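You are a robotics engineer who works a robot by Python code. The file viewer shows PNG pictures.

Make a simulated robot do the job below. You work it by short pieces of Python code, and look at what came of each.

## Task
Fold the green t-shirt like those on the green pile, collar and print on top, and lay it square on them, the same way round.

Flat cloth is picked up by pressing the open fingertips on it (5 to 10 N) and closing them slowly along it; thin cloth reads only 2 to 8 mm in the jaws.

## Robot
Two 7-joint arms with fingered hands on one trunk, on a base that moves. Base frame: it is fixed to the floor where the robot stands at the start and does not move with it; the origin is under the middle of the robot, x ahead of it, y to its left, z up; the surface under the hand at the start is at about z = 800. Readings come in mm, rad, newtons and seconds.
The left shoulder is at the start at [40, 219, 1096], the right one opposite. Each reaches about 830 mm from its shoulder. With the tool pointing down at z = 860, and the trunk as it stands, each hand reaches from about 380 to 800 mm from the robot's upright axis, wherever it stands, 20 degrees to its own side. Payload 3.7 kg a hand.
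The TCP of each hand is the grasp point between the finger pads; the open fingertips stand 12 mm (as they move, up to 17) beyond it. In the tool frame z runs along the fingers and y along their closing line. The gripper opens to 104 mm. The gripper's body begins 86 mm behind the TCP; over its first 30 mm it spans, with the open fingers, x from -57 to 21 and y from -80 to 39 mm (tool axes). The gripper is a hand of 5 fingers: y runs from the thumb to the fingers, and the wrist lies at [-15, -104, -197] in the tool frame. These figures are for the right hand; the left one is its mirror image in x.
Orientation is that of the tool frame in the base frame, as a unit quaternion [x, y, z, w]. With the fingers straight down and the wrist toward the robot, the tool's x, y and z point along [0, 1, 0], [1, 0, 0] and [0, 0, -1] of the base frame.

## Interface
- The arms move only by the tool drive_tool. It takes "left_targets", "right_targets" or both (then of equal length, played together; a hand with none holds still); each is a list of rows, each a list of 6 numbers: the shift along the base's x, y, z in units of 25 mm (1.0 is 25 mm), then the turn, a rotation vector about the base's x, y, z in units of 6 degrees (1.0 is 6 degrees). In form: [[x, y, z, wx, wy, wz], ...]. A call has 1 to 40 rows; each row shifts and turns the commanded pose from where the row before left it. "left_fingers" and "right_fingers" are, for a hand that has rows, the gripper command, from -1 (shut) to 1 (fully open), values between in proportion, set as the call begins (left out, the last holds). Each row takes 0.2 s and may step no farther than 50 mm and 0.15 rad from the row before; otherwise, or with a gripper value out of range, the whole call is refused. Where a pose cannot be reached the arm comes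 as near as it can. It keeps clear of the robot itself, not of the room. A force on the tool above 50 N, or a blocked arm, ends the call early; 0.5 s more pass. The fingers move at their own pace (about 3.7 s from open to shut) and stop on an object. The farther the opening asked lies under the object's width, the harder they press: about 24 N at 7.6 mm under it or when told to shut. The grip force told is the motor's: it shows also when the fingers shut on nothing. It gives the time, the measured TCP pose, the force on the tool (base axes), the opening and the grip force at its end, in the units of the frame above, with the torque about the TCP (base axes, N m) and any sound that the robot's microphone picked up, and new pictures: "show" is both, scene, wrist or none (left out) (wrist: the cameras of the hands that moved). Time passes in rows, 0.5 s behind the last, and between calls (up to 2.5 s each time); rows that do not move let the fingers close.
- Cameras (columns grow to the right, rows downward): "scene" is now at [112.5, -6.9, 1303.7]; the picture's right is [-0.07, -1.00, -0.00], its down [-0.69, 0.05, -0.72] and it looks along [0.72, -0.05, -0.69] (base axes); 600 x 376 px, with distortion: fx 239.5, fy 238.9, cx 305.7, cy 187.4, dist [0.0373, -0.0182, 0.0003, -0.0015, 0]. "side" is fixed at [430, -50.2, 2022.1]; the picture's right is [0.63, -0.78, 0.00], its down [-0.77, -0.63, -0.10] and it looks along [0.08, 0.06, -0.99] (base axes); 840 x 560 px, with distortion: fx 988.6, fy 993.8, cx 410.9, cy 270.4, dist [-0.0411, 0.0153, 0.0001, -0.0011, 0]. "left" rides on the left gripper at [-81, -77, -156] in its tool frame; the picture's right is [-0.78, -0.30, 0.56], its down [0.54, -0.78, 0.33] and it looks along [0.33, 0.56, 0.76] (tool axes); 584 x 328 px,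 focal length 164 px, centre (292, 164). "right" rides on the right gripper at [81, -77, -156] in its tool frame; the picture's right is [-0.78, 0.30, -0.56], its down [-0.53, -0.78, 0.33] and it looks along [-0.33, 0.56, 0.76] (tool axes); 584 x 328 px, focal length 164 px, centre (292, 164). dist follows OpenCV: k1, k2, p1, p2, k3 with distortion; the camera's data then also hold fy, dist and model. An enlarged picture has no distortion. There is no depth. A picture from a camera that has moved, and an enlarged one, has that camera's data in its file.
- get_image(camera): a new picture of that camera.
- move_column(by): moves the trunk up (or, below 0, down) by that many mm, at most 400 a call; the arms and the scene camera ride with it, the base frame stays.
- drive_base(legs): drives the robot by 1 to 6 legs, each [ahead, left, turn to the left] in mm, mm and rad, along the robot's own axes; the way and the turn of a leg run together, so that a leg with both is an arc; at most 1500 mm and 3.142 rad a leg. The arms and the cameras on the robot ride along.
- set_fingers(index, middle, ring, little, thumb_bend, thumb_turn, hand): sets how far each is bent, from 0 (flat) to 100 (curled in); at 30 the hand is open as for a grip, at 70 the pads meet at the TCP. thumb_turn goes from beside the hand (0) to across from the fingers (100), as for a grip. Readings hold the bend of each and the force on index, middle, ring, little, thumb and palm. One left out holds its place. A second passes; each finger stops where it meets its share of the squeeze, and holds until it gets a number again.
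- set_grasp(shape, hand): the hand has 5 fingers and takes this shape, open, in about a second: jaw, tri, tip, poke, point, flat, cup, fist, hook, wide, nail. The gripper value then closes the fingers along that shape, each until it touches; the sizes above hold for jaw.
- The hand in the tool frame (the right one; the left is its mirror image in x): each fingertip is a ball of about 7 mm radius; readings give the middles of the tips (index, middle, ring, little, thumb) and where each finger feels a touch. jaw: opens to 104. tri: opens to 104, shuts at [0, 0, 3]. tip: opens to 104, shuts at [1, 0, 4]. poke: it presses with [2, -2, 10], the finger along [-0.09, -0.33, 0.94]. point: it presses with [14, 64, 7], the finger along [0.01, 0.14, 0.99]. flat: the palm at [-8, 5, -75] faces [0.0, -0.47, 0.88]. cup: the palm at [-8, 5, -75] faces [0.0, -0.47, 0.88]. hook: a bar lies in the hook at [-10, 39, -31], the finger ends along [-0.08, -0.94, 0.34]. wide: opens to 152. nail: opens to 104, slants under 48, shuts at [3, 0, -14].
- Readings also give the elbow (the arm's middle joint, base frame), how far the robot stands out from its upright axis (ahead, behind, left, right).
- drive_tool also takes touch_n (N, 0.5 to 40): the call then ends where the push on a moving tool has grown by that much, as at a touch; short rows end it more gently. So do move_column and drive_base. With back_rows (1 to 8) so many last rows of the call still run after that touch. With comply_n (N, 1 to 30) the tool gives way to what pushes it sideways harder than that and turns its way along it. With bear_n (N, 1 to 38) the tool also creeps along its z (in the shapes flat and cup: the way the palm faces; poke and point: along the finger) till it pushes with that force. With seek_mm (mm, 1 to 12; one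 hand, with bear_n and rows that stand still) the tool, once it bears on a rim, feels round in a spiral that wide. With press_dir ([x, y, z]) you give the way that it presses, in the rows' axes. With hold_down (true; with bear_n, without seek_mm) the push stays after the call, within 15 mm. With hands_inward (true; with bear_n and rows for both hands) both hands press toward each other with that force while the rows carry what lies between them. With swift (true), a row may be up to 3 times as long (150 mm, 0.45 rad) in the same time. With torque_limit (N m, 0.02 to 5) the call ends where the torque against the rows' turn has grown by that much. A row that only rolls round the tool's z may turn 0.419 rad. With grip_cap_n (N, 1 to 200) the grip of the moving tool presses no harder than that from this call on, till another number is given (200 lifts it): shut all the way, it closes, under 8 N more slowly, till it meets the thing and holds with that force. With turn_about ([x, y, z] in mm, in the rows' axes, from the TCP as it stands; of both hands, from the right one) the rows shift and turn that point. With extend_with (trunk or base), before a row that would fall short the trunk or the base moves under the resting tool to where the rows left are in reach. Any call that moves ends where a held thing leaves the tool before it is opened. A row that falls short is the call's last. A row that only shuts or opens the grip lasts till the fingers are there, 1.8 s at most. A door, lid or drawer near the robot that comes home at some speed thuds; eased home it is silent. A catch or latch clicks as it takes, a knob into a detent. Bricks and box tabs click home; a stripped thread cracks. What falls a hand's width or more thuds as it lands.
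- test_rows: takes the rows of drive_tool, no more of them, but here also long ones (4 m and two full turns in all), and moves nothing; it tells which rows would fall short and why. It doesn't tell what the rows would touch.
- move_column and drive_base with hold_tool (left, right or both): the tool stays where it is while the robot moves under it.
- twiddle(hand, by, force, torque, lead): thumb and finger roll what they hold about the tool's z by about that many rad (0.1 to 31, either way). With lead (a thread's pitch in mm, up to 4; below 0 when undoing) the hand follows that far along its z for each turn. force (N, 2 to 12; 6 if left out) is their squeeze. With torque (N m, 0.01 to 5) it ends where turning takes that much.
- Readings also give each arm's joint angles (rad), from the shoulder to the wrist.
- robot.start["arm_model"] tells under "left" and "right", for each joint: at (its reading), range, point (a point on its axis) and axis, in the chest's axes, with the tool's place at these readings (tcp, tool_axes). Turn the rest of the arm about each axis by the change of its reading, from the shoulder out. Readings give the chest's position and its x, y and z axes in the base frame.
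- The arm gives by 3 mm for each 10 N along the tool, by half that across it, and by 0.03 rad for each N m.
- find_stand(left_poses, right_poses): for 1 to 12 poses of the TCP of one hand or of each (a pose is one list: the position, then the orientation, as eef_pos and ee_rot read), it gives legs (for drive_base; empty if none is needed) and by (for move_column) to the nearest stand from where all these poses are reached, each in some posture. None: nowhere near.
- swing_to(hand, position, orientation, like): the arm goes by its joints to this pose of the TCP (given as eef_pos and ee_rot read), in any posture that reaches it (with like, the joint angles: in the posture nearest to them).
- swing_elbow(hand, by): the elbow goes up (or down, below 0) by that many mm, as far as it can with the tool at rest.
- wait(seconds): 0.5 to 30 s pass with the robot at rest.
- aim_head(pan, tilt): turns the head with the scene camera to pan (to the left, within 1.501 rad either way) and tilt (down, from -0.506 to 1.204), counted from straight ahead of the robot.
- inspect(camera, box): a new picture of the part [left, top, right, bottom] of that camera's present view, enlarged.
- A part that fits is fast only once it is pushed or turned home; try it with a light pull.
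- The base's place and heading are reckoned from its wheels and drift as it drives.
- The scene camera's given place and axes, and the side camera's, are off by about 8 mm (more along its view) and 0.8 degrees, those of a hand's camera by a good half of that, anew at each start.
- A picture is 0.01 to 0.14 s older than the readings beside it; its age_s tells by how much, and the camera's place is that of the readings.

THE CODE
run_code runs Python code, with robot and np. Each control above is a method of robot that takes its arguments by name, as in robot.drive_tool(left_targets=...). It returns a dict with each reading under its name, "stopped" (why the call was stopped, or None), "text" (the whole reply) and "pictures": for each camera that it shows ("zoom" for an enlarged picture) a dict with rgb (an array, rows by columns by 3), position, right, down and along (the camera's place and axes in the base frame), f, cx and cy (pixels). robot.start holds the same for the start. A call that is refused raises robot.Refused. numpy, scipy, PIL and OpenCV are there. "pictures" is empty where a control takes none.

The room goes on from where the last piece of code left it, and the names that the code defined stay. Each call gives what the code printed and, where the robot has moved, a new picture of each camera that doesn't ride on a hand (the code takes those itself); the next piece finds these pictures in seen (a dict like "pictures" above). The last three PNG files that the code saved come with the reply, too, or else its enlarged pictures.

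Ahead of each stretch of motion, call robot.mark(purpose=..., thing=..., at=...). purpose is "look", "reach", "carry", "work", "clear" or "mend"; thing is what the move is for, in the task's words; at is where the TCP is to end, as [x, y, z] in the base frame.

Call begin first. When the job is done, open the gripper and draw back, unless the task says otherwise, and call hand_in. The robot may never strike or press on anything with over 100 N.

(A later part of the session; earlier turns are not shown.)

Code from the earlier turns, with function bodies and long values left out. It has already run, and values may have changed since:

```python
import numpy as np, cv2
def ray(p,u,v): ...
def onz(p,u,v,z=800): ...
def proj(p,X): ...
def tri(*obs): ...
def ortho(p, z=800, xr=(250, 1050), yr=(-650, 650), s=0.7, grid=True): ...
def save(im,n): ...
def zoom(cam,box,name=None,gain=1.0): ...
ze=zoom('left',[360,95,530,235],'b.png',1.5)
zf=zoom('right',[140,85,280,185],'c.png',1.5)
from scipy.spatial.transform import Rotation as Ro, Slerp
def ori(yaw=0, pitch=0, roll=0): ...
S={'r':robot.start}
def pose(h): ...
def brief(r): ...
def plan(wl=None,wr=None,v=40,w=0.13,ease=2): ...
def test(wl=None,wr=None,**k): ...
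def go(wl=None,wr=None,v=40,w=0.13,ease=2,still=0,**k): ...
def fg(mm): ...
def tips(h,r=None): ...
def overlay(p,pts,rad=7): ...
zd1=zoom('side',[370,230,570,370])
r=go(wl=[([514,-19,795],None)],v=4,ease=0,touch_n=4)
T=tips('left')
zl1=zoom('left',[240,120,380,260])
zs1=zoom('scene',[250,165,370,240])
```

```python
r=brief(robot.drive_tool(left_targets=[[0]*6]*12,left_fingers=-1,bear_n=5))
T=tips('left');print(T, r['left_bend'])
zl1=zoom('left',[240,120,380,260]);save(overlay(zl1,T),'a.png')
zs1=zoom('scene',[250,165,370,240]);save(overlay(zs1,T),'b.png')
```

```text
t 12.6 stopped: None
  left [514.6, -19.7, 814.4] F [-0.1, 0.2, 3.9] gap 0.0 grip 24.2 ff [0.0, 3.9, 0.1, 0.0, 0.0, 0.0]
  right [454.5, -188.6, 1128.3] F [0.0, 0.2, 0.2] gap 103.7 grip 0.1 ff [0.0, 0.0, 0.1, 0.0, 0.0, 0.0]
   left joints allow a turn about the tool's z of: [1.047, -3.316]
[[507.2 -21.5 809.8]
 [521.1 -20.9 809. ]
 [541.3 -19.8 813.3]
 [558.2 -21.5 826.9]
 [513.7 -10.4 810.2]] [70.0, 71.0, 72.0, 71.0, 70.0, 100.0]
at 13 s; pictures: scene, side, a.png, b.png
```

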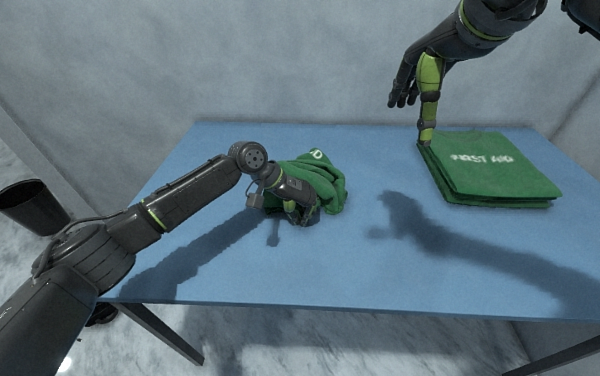

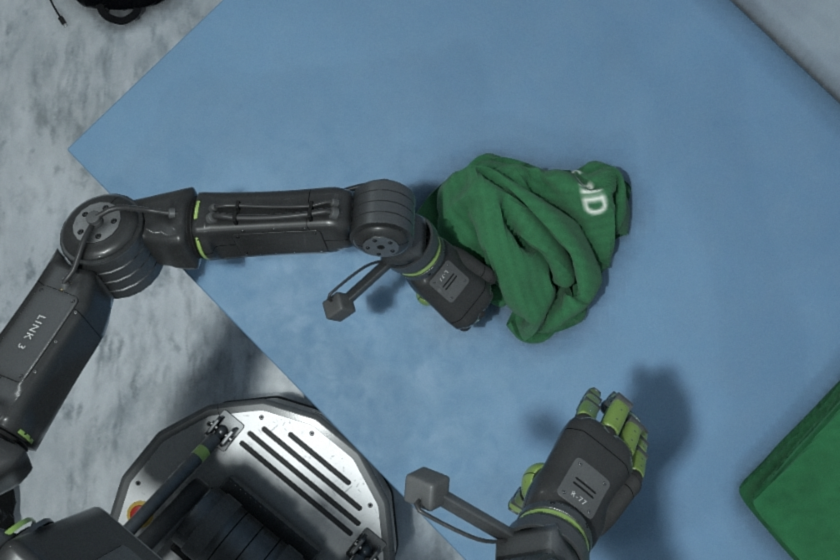

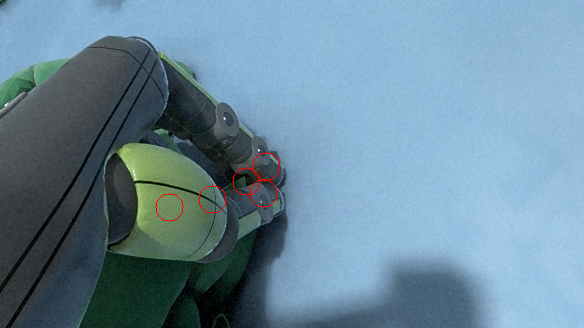

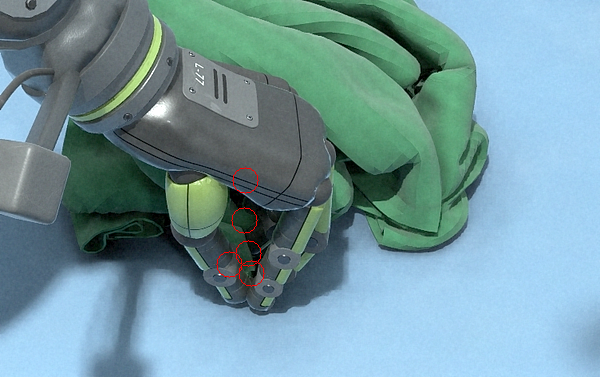

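```python
robot.mark(purpose='work',thing='green t-shirt, lift it out',at=[500,-20,900])
r=go(wl=[([510,-20,850],None),([495,-20,900],None)],v=20,ease=1)
zl1=zoom('left',[220,110,400,280],'a.png',1.5)
zs1=zoom('scene',[240,145,370,240],'b.png',1.5)
zr1=zoom('right',[120,80,290,200],'c.png',1.5)
```

```text
t 14.2 stopped: None
  left [493.9, -19.5, 897.9] F [0.0, 0.5, -0.8] gap 0.0 grip 24.0 ff [0.0, 0.0, 0.1, 0.0, 0.1, 0.1]
  right [454.8, -188.6, 1128.2] F [0.0, 0.2, 0.1] gap 103.7 grip 0.2 ff [0.1, 0.0, 0.0, 0.1, 0.0, 0.0]
   left joints allow a turn about the tool's z of: [1.222, -3.665]
at 14 s; pictures: scene, side, a.png, b.png, c.png
```

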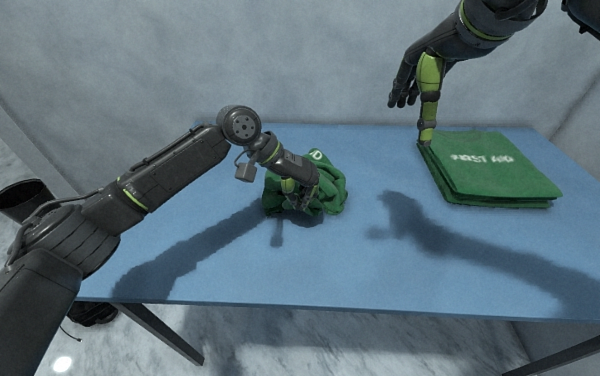

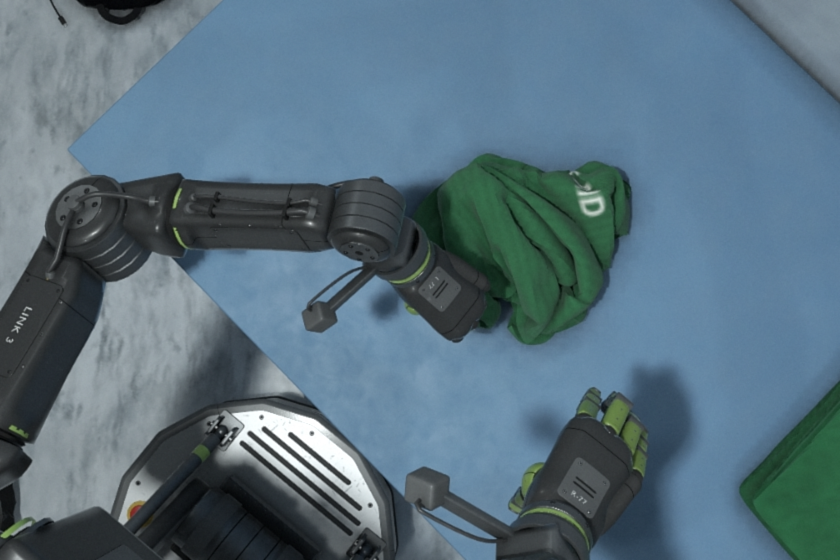

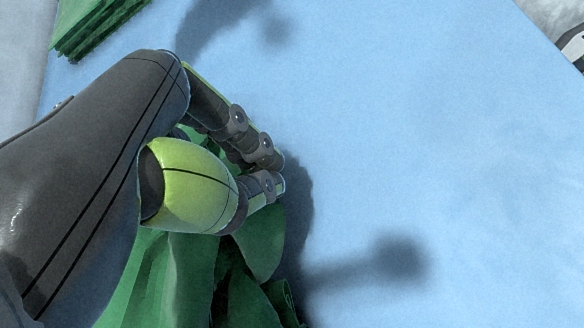

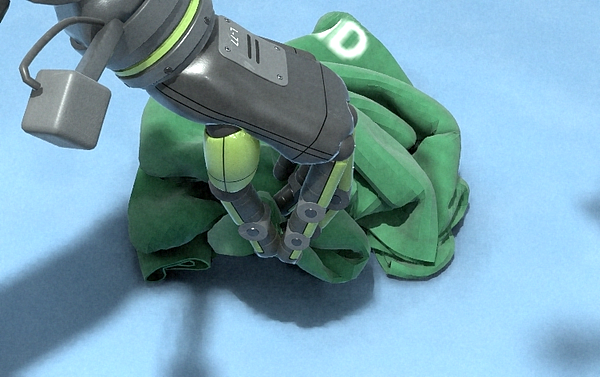

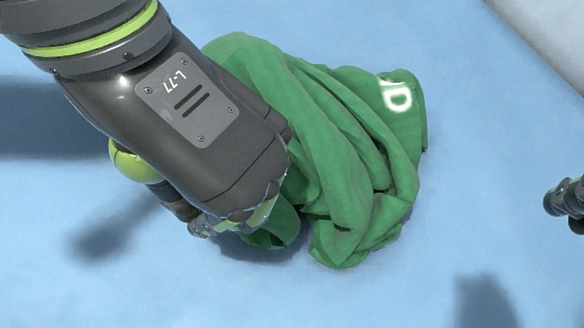

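```python
robot.mark(purpose='mend',thing='green t-shirt, missed corner',at=[470,60,930])
r=go(wl=[([470,60,930],ori(-60))],v=15,w=0.06,ease=1,left_fingers=fg(80))
zl1=zoom('left',[260,110,440,270],'a.png',1.5)
zs1=zoom('scene',[250,160,360,235],'b.png',1.5)
zd1=zoom('side',[400,200,580,360],'c.png',1.5)
```

```text
t 16.9 stopped: None
  left [469.9, 59.7, 929.9] F [0.0, 0.1, -0.1] gap 81.2 grip 0.1 ff [0.0, 0.1, 0.0, 0.0, 0.1, 0.0]
  right [454.8, -188.1, 1128.2] F [-0.2, 0.2, 0.1] gap 103.7 grip 0.0 ff [0.0, 0.0, 0.0, 0.0, 0.1, 0.0]
   left joints allow a turn about the tool's z of: [2.793, -2.967]
at 17 s; pictures: scene, side, a.png, b.png, c.png
```

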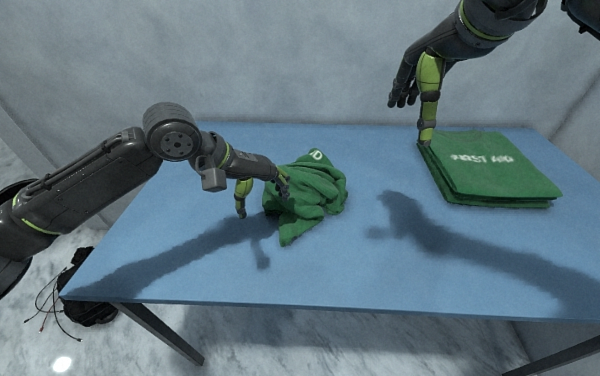

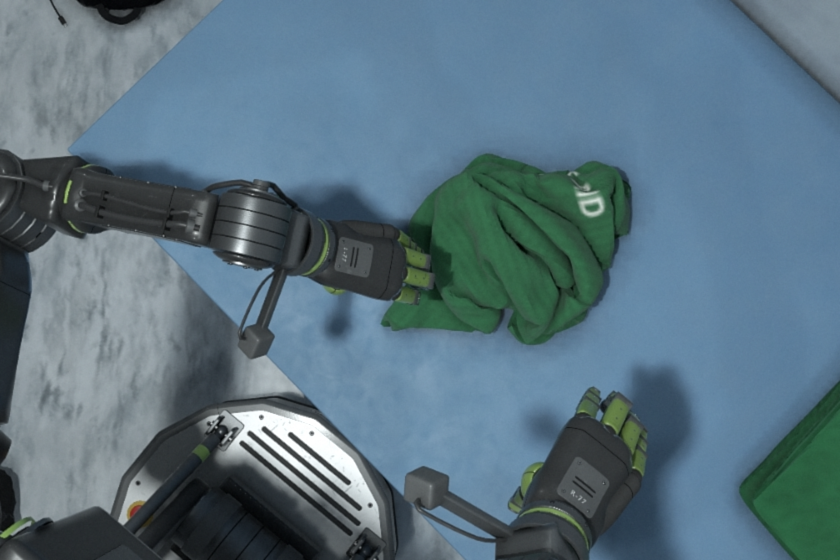

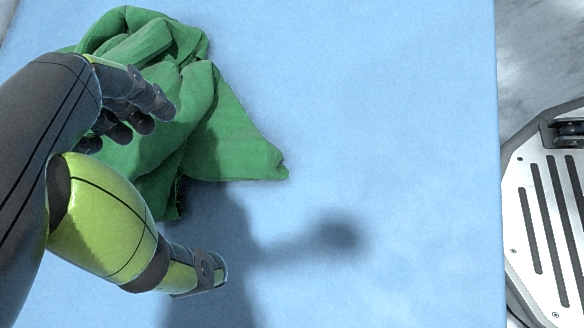

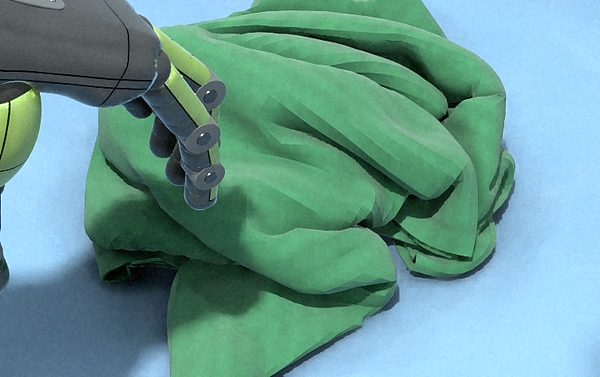

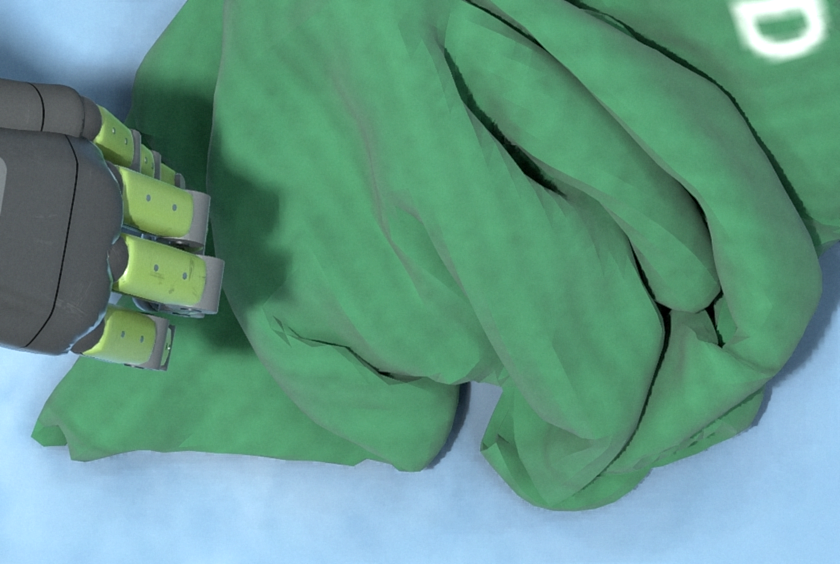

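```python
zl2=zoom('left',[310,145,365,185],'a.png',1.5)
zs2=zoom('scene',[260,205,330,252],'b.png',1.5)
print([onz(zl1,u,v,806) for u,v in [(288,177),(283,155),(185,175),(215,65)]])
save(ortho(zl1,z=806,xr=(400,620),yr=(-120,120),s=3),'c.png')
```

```text
[array([442.8,  38.1, 806. ]), array([447.2,  19.7, 806. ]), array([542.6,  39.1, 806. ]), array([520.9, -78. , 806. ])]
at 17 s; pictures: a.png, b.png, c.png
```

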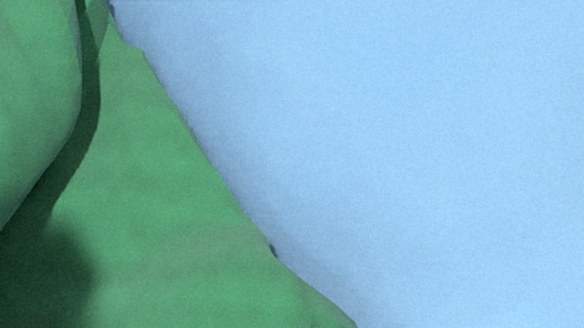

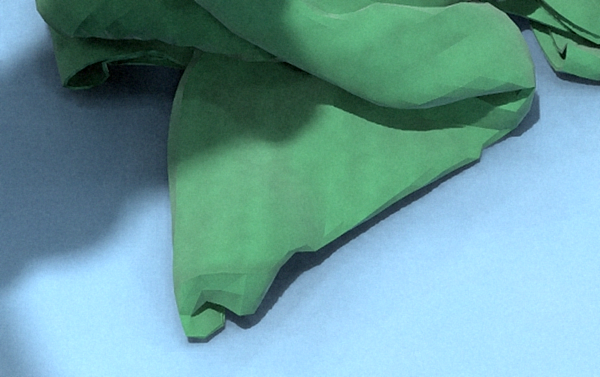

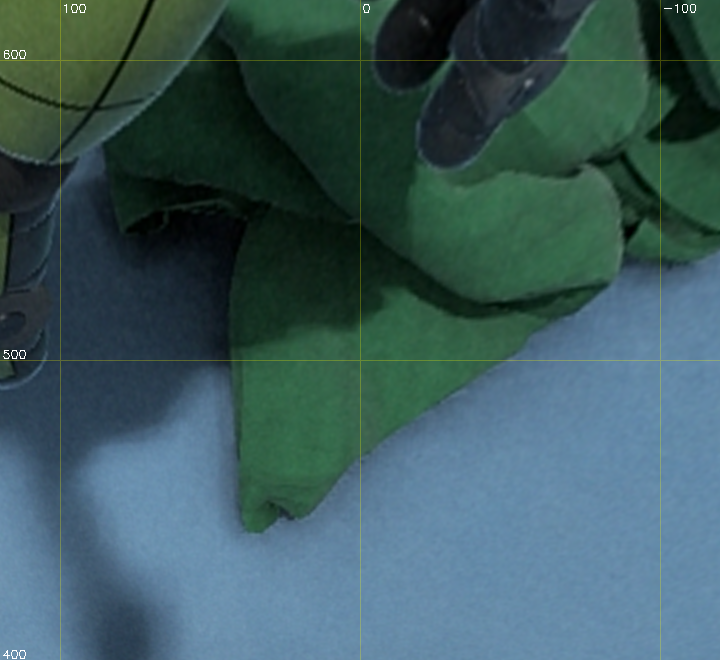

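```python
robot.mark(purpose='mend',thing='green t-shirt, loose corner',at=[462,20,813])
r=go(wl=[([463,24,870],ori(-72)),([462,20,822],ori(-75))],v=22,ease=1,left_fingers=fg(60))
r=brief(robot.drive_tool(left_targets=[[0,0,-0.16,0,0,0]]*5,touch_n=3))
r=brief(robot.drive_tool(left_targets=[[0]*6]*10,left_fingers=-1,bear_n=5))
print(r['left_fingertips'],r['left_bend'])
zl1=zoom('left',[240,120,380,260],'a.png',1.5)
zs1=zoom('scene',[240,190,340,260],'b.png',1.5)
test(wl=[([470,20,950],ori(-75,10)),([520,20,1250],ori(-65,55)),([560,20,1600],ori(-50,100))])
test(wl=[([470,20,950],ori(-75,10)),([520,20,1250],ori(-65,55)),([560,20,1680],ori(-50,110))])
```

```text
t 19.4 stopped: None
  left [461.6, 19.5, 822.1] F [-0.1, 0.3, 0.1] gap 60.7 grip 0.0 ff [0.0, 0.0, 0.1, 0.1, 0.0, 0.0]
  right [454.7, -188.2, 1128.3] F [-0.1, 0.1, 0.0] gap 103.7 grip 0.0 ff [0.0, 0.1, 0.0, 0.0, 0.0, 0.1]
   left joints allow a turn about the tool's z of: [2.793, -2.967]
t 20.6 stopped: stopped in row 4 (left hand): the force on the tool changed by as much as was asked; the commanded pose now lies on the row's line, as far along as the tool got
  left [462.0, 18.7, 815.6] F [-0.1, 0.4, 1.6] gap 60.7 grip 0.1 ff [0.0, 0.0, 0.1, 0.0, 0.0, 0.1]
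  right [454.9, -188.2, 1128.1] F [0.0, -0.1, 0.1] gap 103.7 grip 0.1 ff [0.0, 0.0, 0.0, 0.0, 0.0, 0.0]
   left joints allow a turn about the tool's z of: [2.618, -2.967] | stopped in row 4 (left hand): the force on the tool changed by as much as was asked; the commanded pose now lies on the row's line, as far along as the tool got
t 25.4 stopped: None
  left [462.7, 19.3, 814.8] F [0.3, 1.0, 5.0] gap 0.0 grip 24.0 ff [0.0, 0.0, 0.0, 0.1, 0.0, 0.0]
  right [454.6, -188.2, 1128.4] F [0.3, 0.2, 0.2] gap 103.7 grip 0.0 ff [0.1, 0.1, 0.1, 0.1, 0.1, 0.1]
   left joints allow a turn about the tool's z of: [2.618, -2.967]
[[-7.5, 1.7, 4.5], [10.9, 5.8, 3.6], [26.1, 0.1, 0.0], [41.7, 40.4, -12.0], [-1.0, -5.8, 3.5]] [70.0, 70.0, 72.0, 45.0, 70.0, 100.0]
22 rows: every row is in reach
left fingertips at the last pose, as now bent (base frame): [[556.0, 13.0, 1600.0], [569.0, 26.0, 1604.0], [580.0, 38.0, 1597.0], [579.0, 62.0, 1635.0], [561.0, 17.0, 1592.0]]
24 rows: every row is in reach
left fingertips at the last pose, as now bent (base frame): [[556.0, 13.0, 1681.0], [568.0, 27.0, 1684.0], [580.0, 38.0, 1677.0], [576.0, 66.0, 1711.0], [562.0, 16.0, 1673.0]]
at 25 s; pictures: scene, side, a.png, b.png
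```

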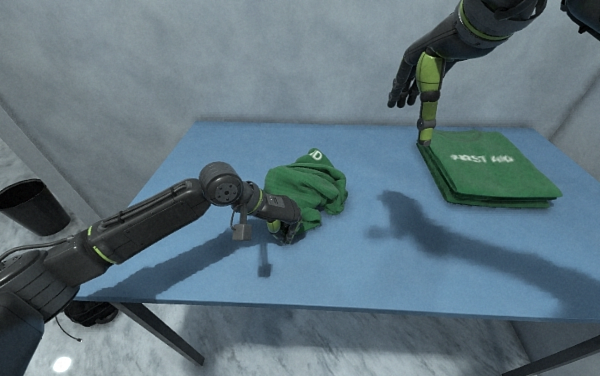

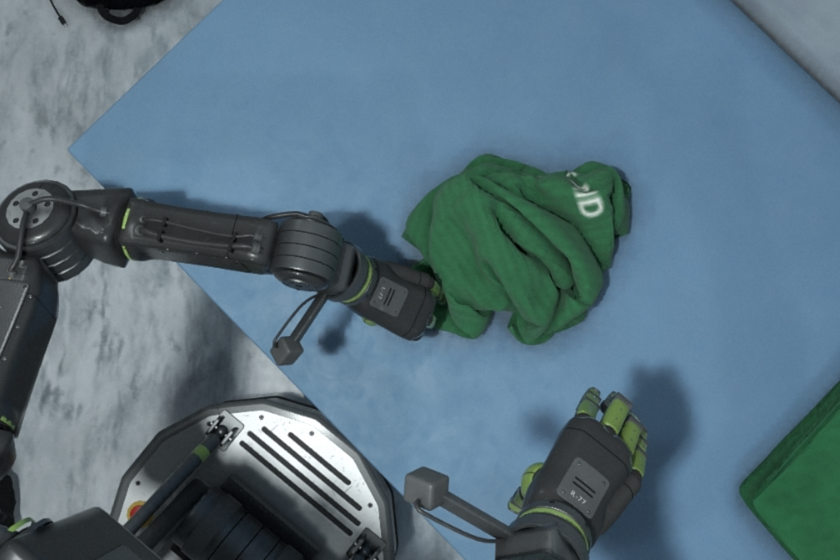

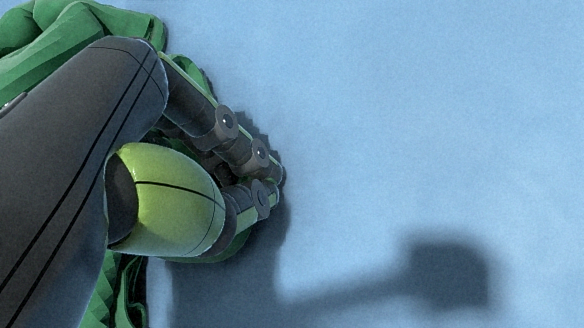

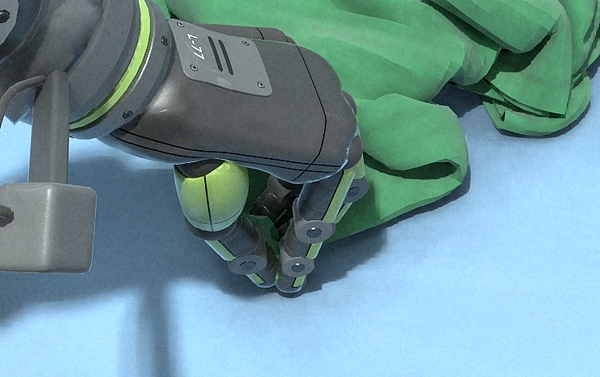

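```python
robot.mark(purpose='work',thing='green t-shirt, lift to unfurl',at=[560,40,1250])
r=go(wl=[([470,22,930],ori(-75,5)),([560,40,1250],ori(-65,55))],v=32)
save(overlay(robot.get_image(camera='right')['pictures']['right'],[]),'a.png')
zs1=zoom('scene',[170,0,430,250],'b.png',1.5)
```

```text
t 29.2 stopped: None
  left [559.7, 40.2, 1247.3] F [-1.4, 1.2, -0.5] gap 0.0 grip 24.0 ff [0.1, 0.0, 0.0, 0.1, 0.0, 0.0]
  right [454.6, -188.0, 1128.4] F [-0.3, 0.5, 0.1] gap 103.7 grip 0.0 ff [0.0, 0.0, 0.1, 0.1, 0.1, 0.1]
   left joints allow a turn about the tool's z of: [1.396, -3.316]
at 30 s; pictures: scene, side, a.png, b.png
```

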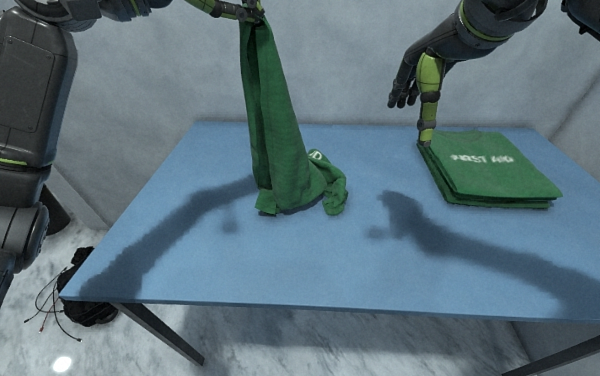

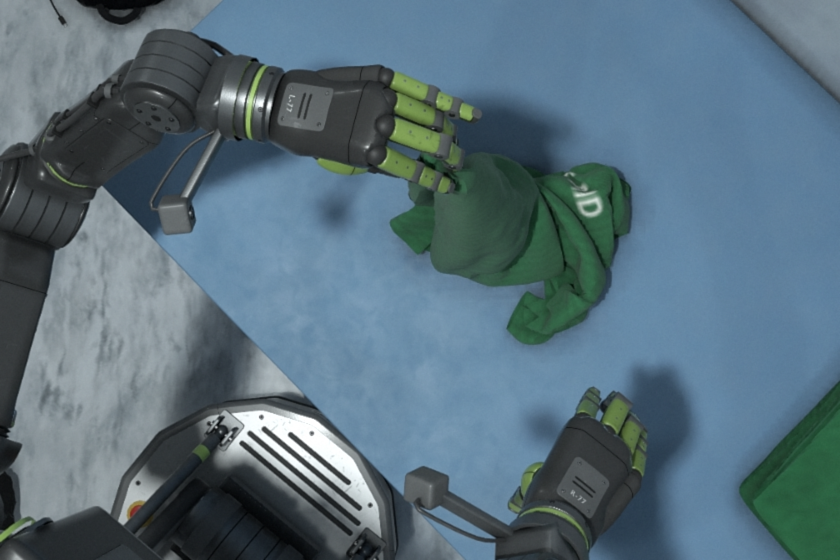

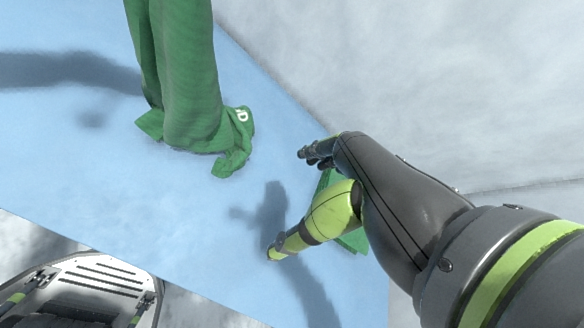

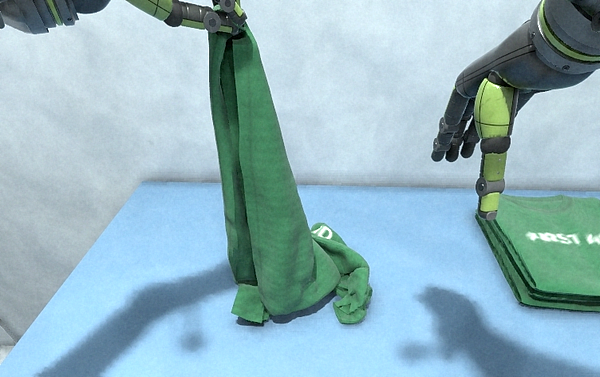

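```python
zs1=zoom('scene',[240,170,330,228],'a.png',1.6)
zd1=zoom('side',[370,180,490,290],'b.png',1.6)
zr1=zoom('right',[120,85,220,165],'c.png',1.6)
```

```text
at 30 s; pictures: a.png, b.png, c.png
```

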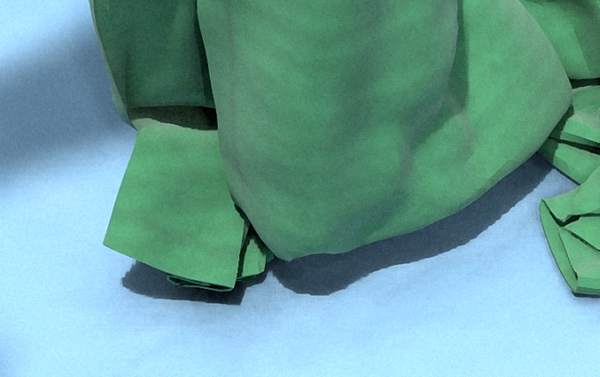

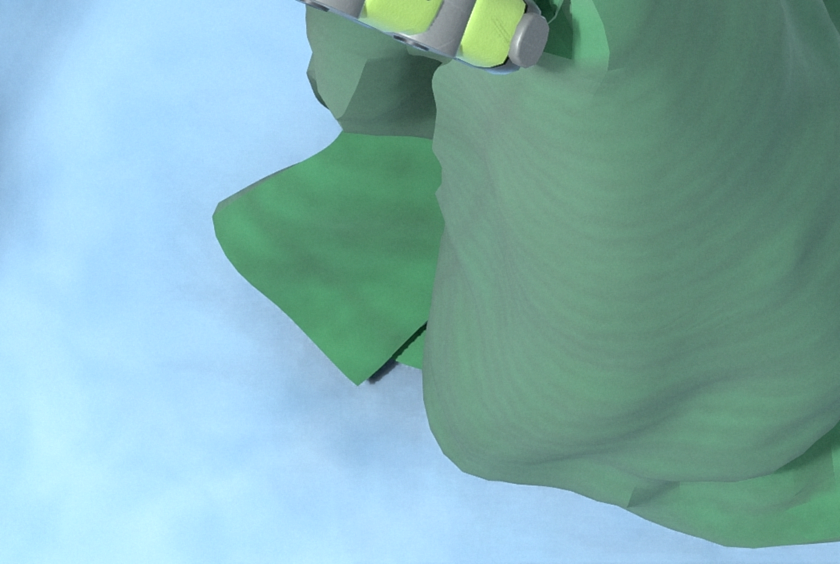

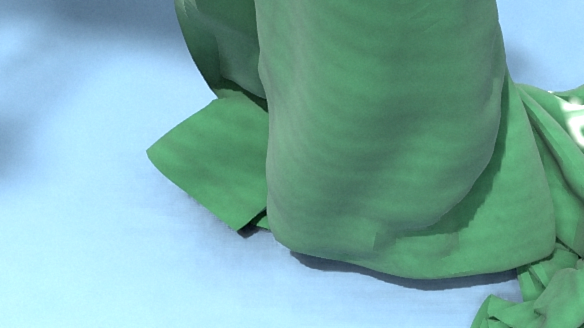

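```python
zs2=zoom('scene',[210,0,310,90],'a.png',1.9)
zs3=zoom('scene',[220,80,330,200],'b.png',1.9)
save(overlay(robot.get_image(camera='left')['pictures']['left'],[]),'c.png')
```

```text
at 30 s; pictures: a.png, b.png, c.png
```

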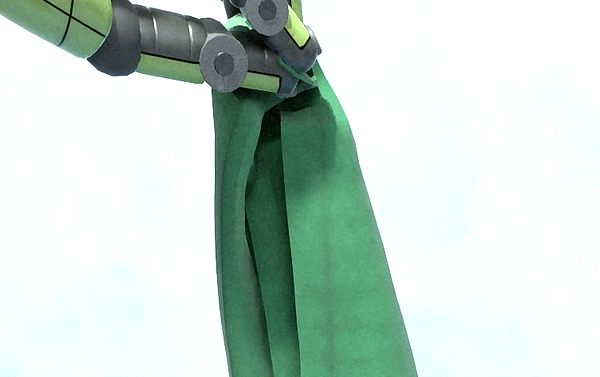

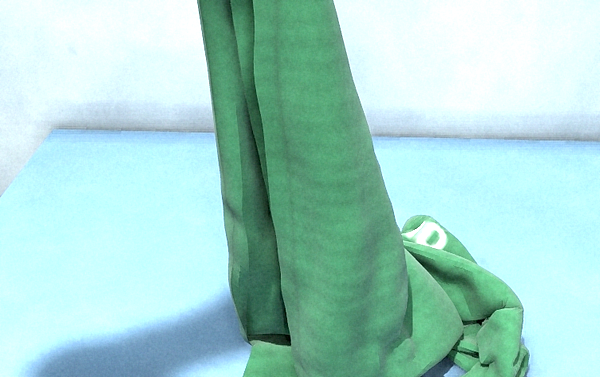

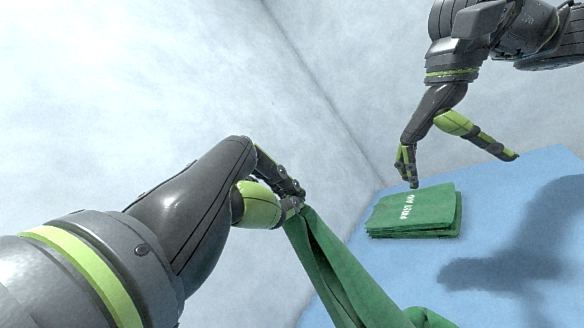

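```python
robot.mark(purpose='work',thing='green t-shirt, lift to unfurl',at=[570,40,1530])
r=go(wl=[([570,40,1530],ori(-55,85))],v=32)
save(overlay(robot.get_image(camera='right')['pictures']['right'],[]),'a.png')
zs1=zoom('scene',[170,0,430,250],'b.png',1.5)
```

```text
t 33.6 stopped: None
  left [569.9, 40.3, 1529.7] F [-1.8, 1.3, -1.0] gap 0.0 grip 23.5 ff [0.0, 0.1, 0.1, 0.0, 0.1, 0.0]
  right [454.7, -188.3, 1128.4] F [-0.3, 0.2, -0.1] gap 103.7 grip 0.0 ff [0.0, 0.1, 0.0, 0.0, 0.0, 0.1]
   left joints allow a turn about the tool's z of: [0.698, 0.0]
at 34 s; pictures: scene, side, a.png, b.png
```

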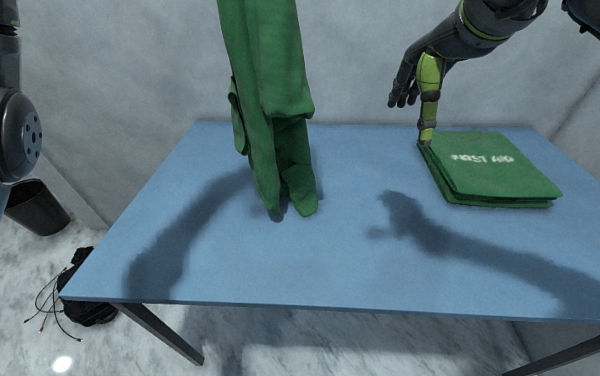

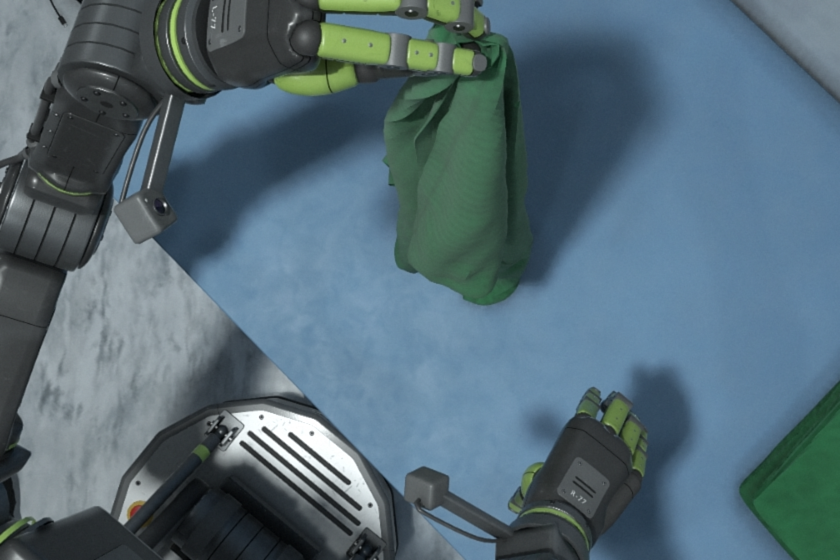

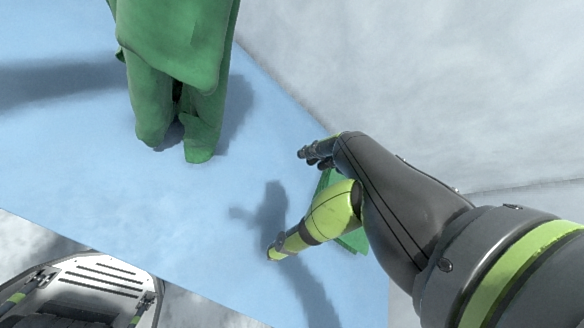

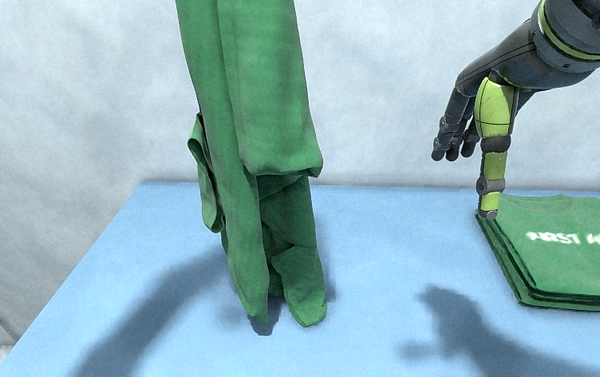

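```python
zs1=zoom('scene',[220,55,340,150],'a.png',1.9)
zr1=zoom('right',[100,10,250,110],'b.png',1.6)
zs2=zoom('scene',[220,110,350,230],'c.png',1.9)
```

```text
at 36 s; pictures: a.png, b.png, c.png
```

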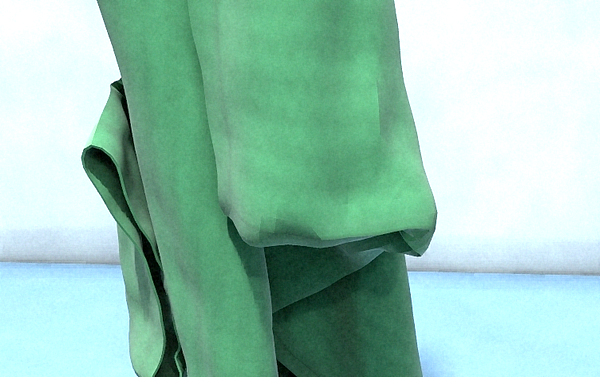

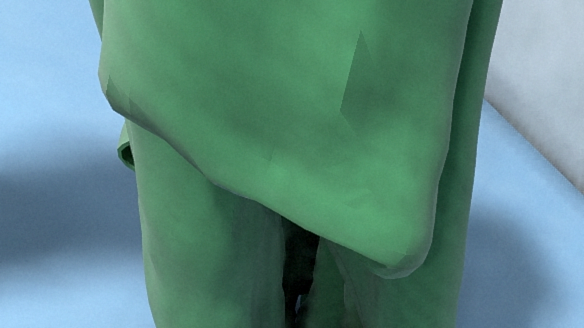

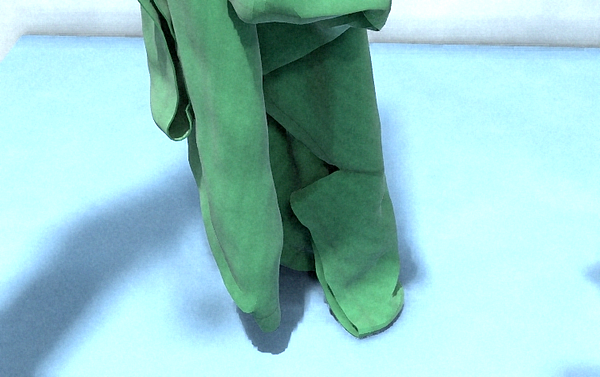

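```python
zs3=zoom('scene',[200,0,330,90],'a.png',1.9)
zd1=zoom('side',[360,10,560,310],'b.png',1.6)
zl1=zoom('left',[230,150,500,328],'c.png',1.6)
```

```text
at 36 s; pictures: a.png, b.png, c.png
```

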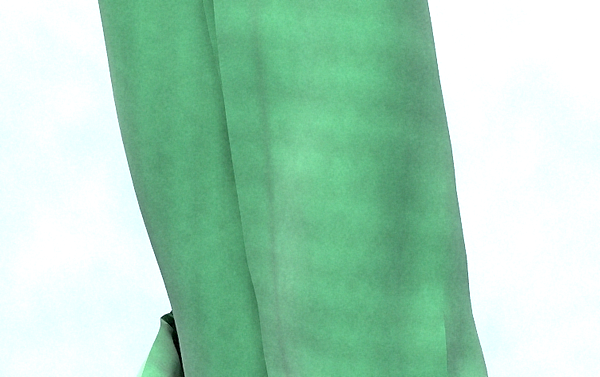

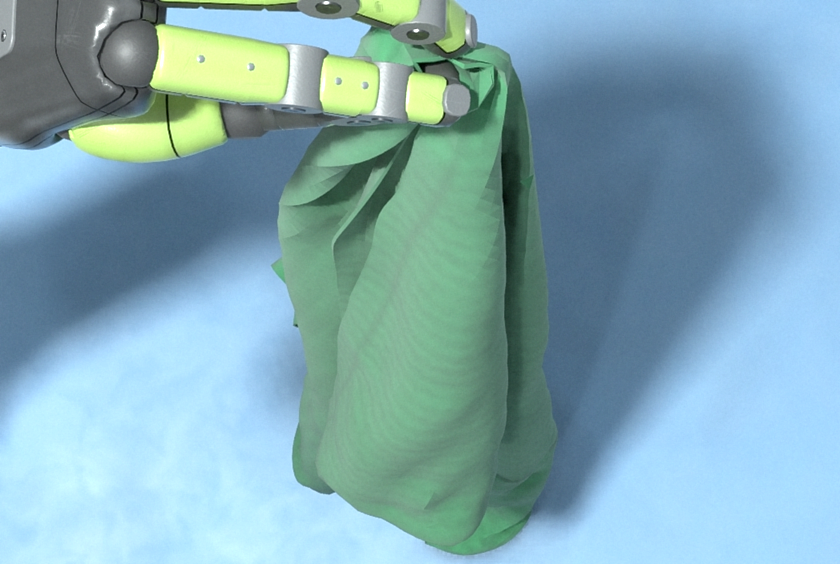

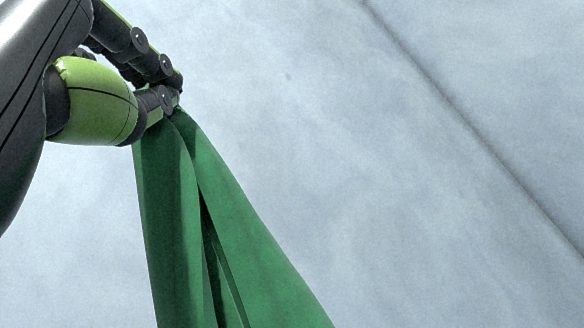

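```python
from scipy.optimize import least_squares
tc_s=zoom('scene',[40,280,100,318]);tc_d=zoom('side',[30,120,120,180]);tf_s=zoom('scene',[165,102,225,140]);tr_s=zoom('scene',[500,108,560,146])
save(np.vstack([np.hstack([tc_s['rgb'][:376,:600],tf_s['rgb'][:376,:600]]),np.hstack([tr_s['rgb'][:376,:600],tc_d['rgb'][:376,:600]])]),'a.png')
pz=zoom('scene',[410,115,570,215],'b.png',1.5)
print(tri((zs1,243,240),(zr1,118,112)),tri((zs1,325,246),(zr1,215,180)),tri((zs1,420,252),(zr1,395,277)),tri((zs1,377,85),(zr1,361,30)),tri((zs1,83,155),(zr1,118,152)),sep='\n')
zr2=zoom('right',[105,20,175,75],'c.png',1.7)
```

```text
(array([ 514.3,   36. , 1101.1]), [1.5486464472795525, 1.5486464472796633])
(array([ 509.4,    2.2, 1102.6]), [5.432407847117104, 5.432407847117014])
(array([ 539.2,  -43.8, 1080.4]), [3.820760666841005, 3.820760666841067])
(array([ 532.9,  -23.8, 1164. ]), [6.088447384878206, 6.088447384877846])
(array([ 510.9,   65.3, 1116.5]), [39.164999909138714, 39.16499990913866])
at 36 s; pictures: a.png, b.png, c.png
```

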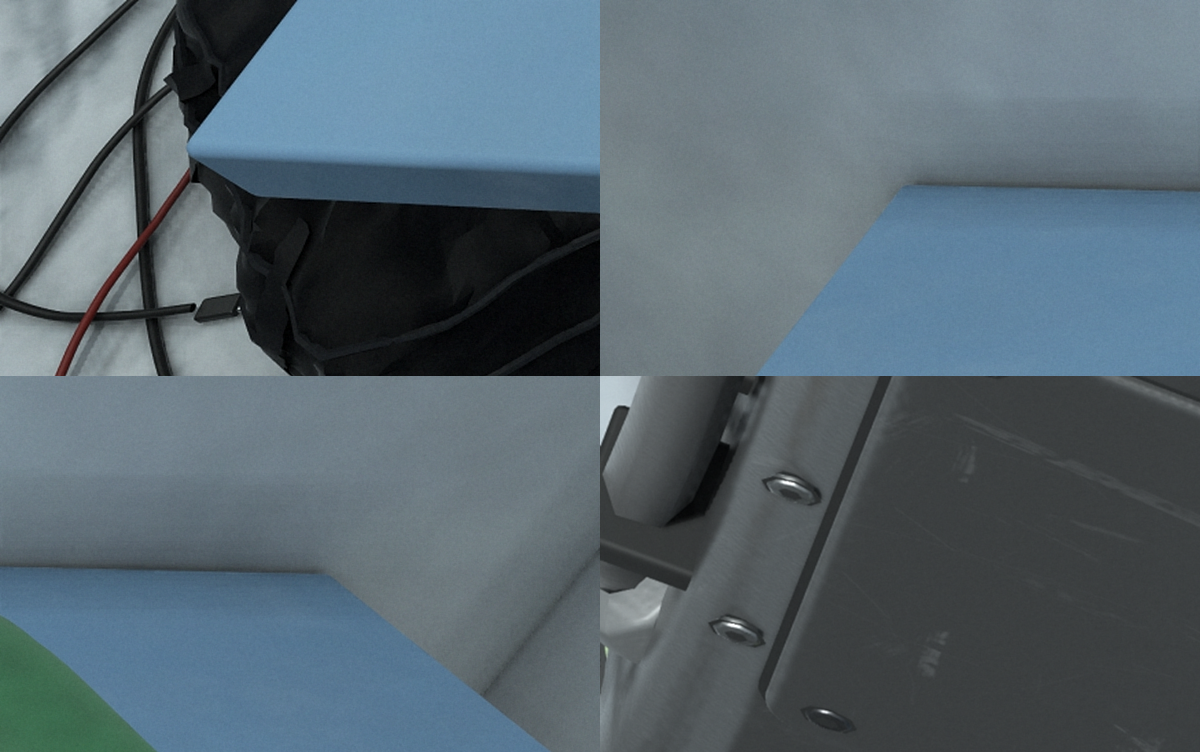

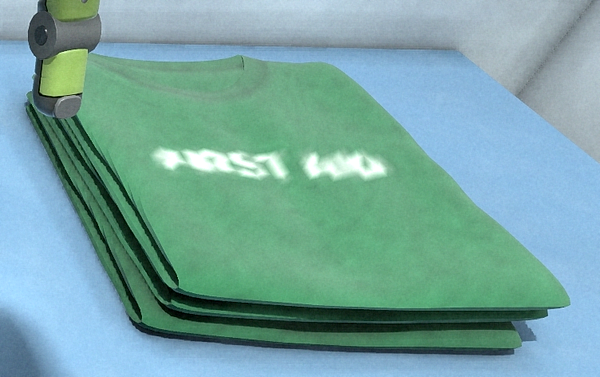

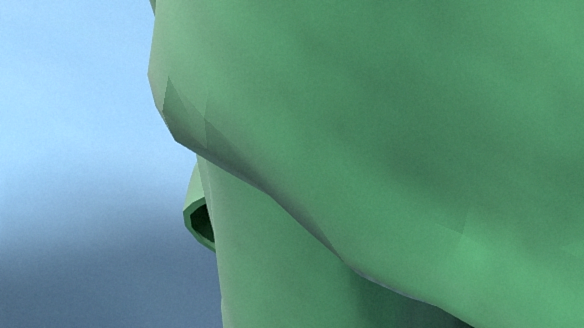

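```python
def axes(z,y):
    z=np.array(z,float);z/=np.linalg.norm(z);y=np.array(y,float);y-=z*(y@z);y/=np.linalg.norm(y)
    return Ro.from_matrix(np.stack([np.cross(y,z),y,z],1))
# arm model
AM=robot.start['arm_model']
def fk(h,q):
    m=AM[h];R=np.eye(3);t=np.zeros(3);pts=[]
    for i in range(7):
        a=np.array(m['axis'][i]);p=np.array(m['point'][i])
        pts.append(R@p+t)
        Ri=Ro.from_rotvec(a/np.linalg.norm(a)*(q[i]-m['at'][i])).as_matrix()
        t=R@(p-Ri@p)+t;R=R@Ri
    return R@np.array(m['tcp'])+t,R@np.array(m['tool_axes']).T,np.array(pts)
def ik(h,p,rot,q0=None,base=(0,0,0),zc=1095,reg=0.3):
    # base=(x,y,yaw deg)
    Rb=Ro.from_euler('z',base[2],degrees=True);pc=Rb.inv().apply(np.array(p,float)-[base[0],base[1],zc]);Rc=(Rb.inv()*rot).as_matrix()
    lo,hi=np.array(AM[h]['range']).T;q0=np.clip(np.array(q0 if q0 is not None else S['r'][h+'_joint angles']),lo+.06,hi-.06)
    def f(q):
        P,R,_=fk(h,q);return np.r_[P-pc,200*Ro.from_matrix(R@Rc.T).as_rotvec(),reg*(q-q0)]
    s=least_squares(f,q0,bounds=(lo+.05,hi-.05));e=f(s.x)
    return s.x,float(np.linalg.norm(e[:6])),Rb.apply(fk(h,s.x)[2])+[base[0],base[1],zc]
np.set_printoptions(precision=2,suppress=True)
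print(S['r']['left_joint angles'],S['r']['right_joint angles'],S['r']['chest position'])
for z,y in [((.35,.55,.75),(1,0,0)),((.45,.6,.65),(1,0,0)),((.5,.3,.8),(1,0,0)),((.3,.75,.6),(1,0,0))]:
    G=axes(z,y);print(z,np.degrees((G*pose('right')[1].inv()).magnitude()))
    g=np.array([520,15,1125.]);pre=g-90*G.apply([0,0,1])
    test(wr=[([460,-130,1070],ori(60,50,20)),(pre,G),(g,G)])
```

```text
[1.819, 0.257, -0.492, 1.066, 1.571, -0.567, -0.264] [2.037, 0.852, -1.342, 1.918, -1.656, 1.695, -2.089] [2.4, -0.8, 1095.2]
(0.35, 0.55, 0.75) 143.99471010893177
30 rows: right hand would fall short: row 10, 28 (row 10: joint 7 at its end (1 is at the shoulder); short by 6.0 mm and 0.105 rad; another posture of the arm reaches the last pose; with extend_with the robot looks for a place from which the rows are in reach)
right fingertips at the last pose, as now bent (base frame): [[574.0, 0.0, 1115.0], [575.0, 15.0, 1106.0], [574.0, 26.0, 1093.0], [565.0, 28.0, 1070.0], [464.0, 29.0, 1144.0]]
(0.45, 0.6, 0.65) 138.15635154982675
30 rows: right hand would fall short: row 11, 28, 30 (row 11: joint 7 at its end (1 is at the shoulder); short by 5.0 mm and 0.105 rad; another posture of the arm reaches the last pose; with extend_with the robot looks for a place from which the rows are in reach)
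right fingertips at the last pose, as now bent (base frame): [[572.0, -5.0, 1112.0], [573.0, 8.0, 1101.0], [571.0, 18.0, 1087.0], [561.0, 18.0, 1065.0], [467.0, 35.0, 1147.0]]
(0.5, 0.3, 0.8) 159.80492251601845
33 rows: right hand would fall short: row 11, 28, 30, 31, 32, 33 (row 11: joint 7 at its end (1 is at the shoulder); short by 6.0 mm and 0.105 rad; another posture of the arm reaches the last pose; with extend_with the robot looks for a place from which the rows are in reach)
right fingertips at the last pose, as now bent (base frame): [[570.0, 0.0, 1103.0], [572.0, 16.0, 1097.0], [570.0, 31.0, 1088.0], [558.0, 40.0, 1069.0], [469.0, 26.0, 1156.0]]
(0.3, 0.75, 0.6) 128.93312707695938
28 rows: right hand would fall short: row 10 (row 10: joint 7 at its end (1 is at the shoulder); short by 5.0 mm and 0.105 rad; another posture of the arm reaches the last pose; with extend_with the robot looks for a place from which the rows are in reach)
right fingertips at the last pose, as now bent (base frame): [[575.0, 1.0, 1122.0], [576.0, 12.0, 1109.0], [575.0, 19.0, 1093.0], [567.0, 15.0, 1070.0], [463.0, 31.0, 1138.0]]
at 36 s; pictures: scene, side
```

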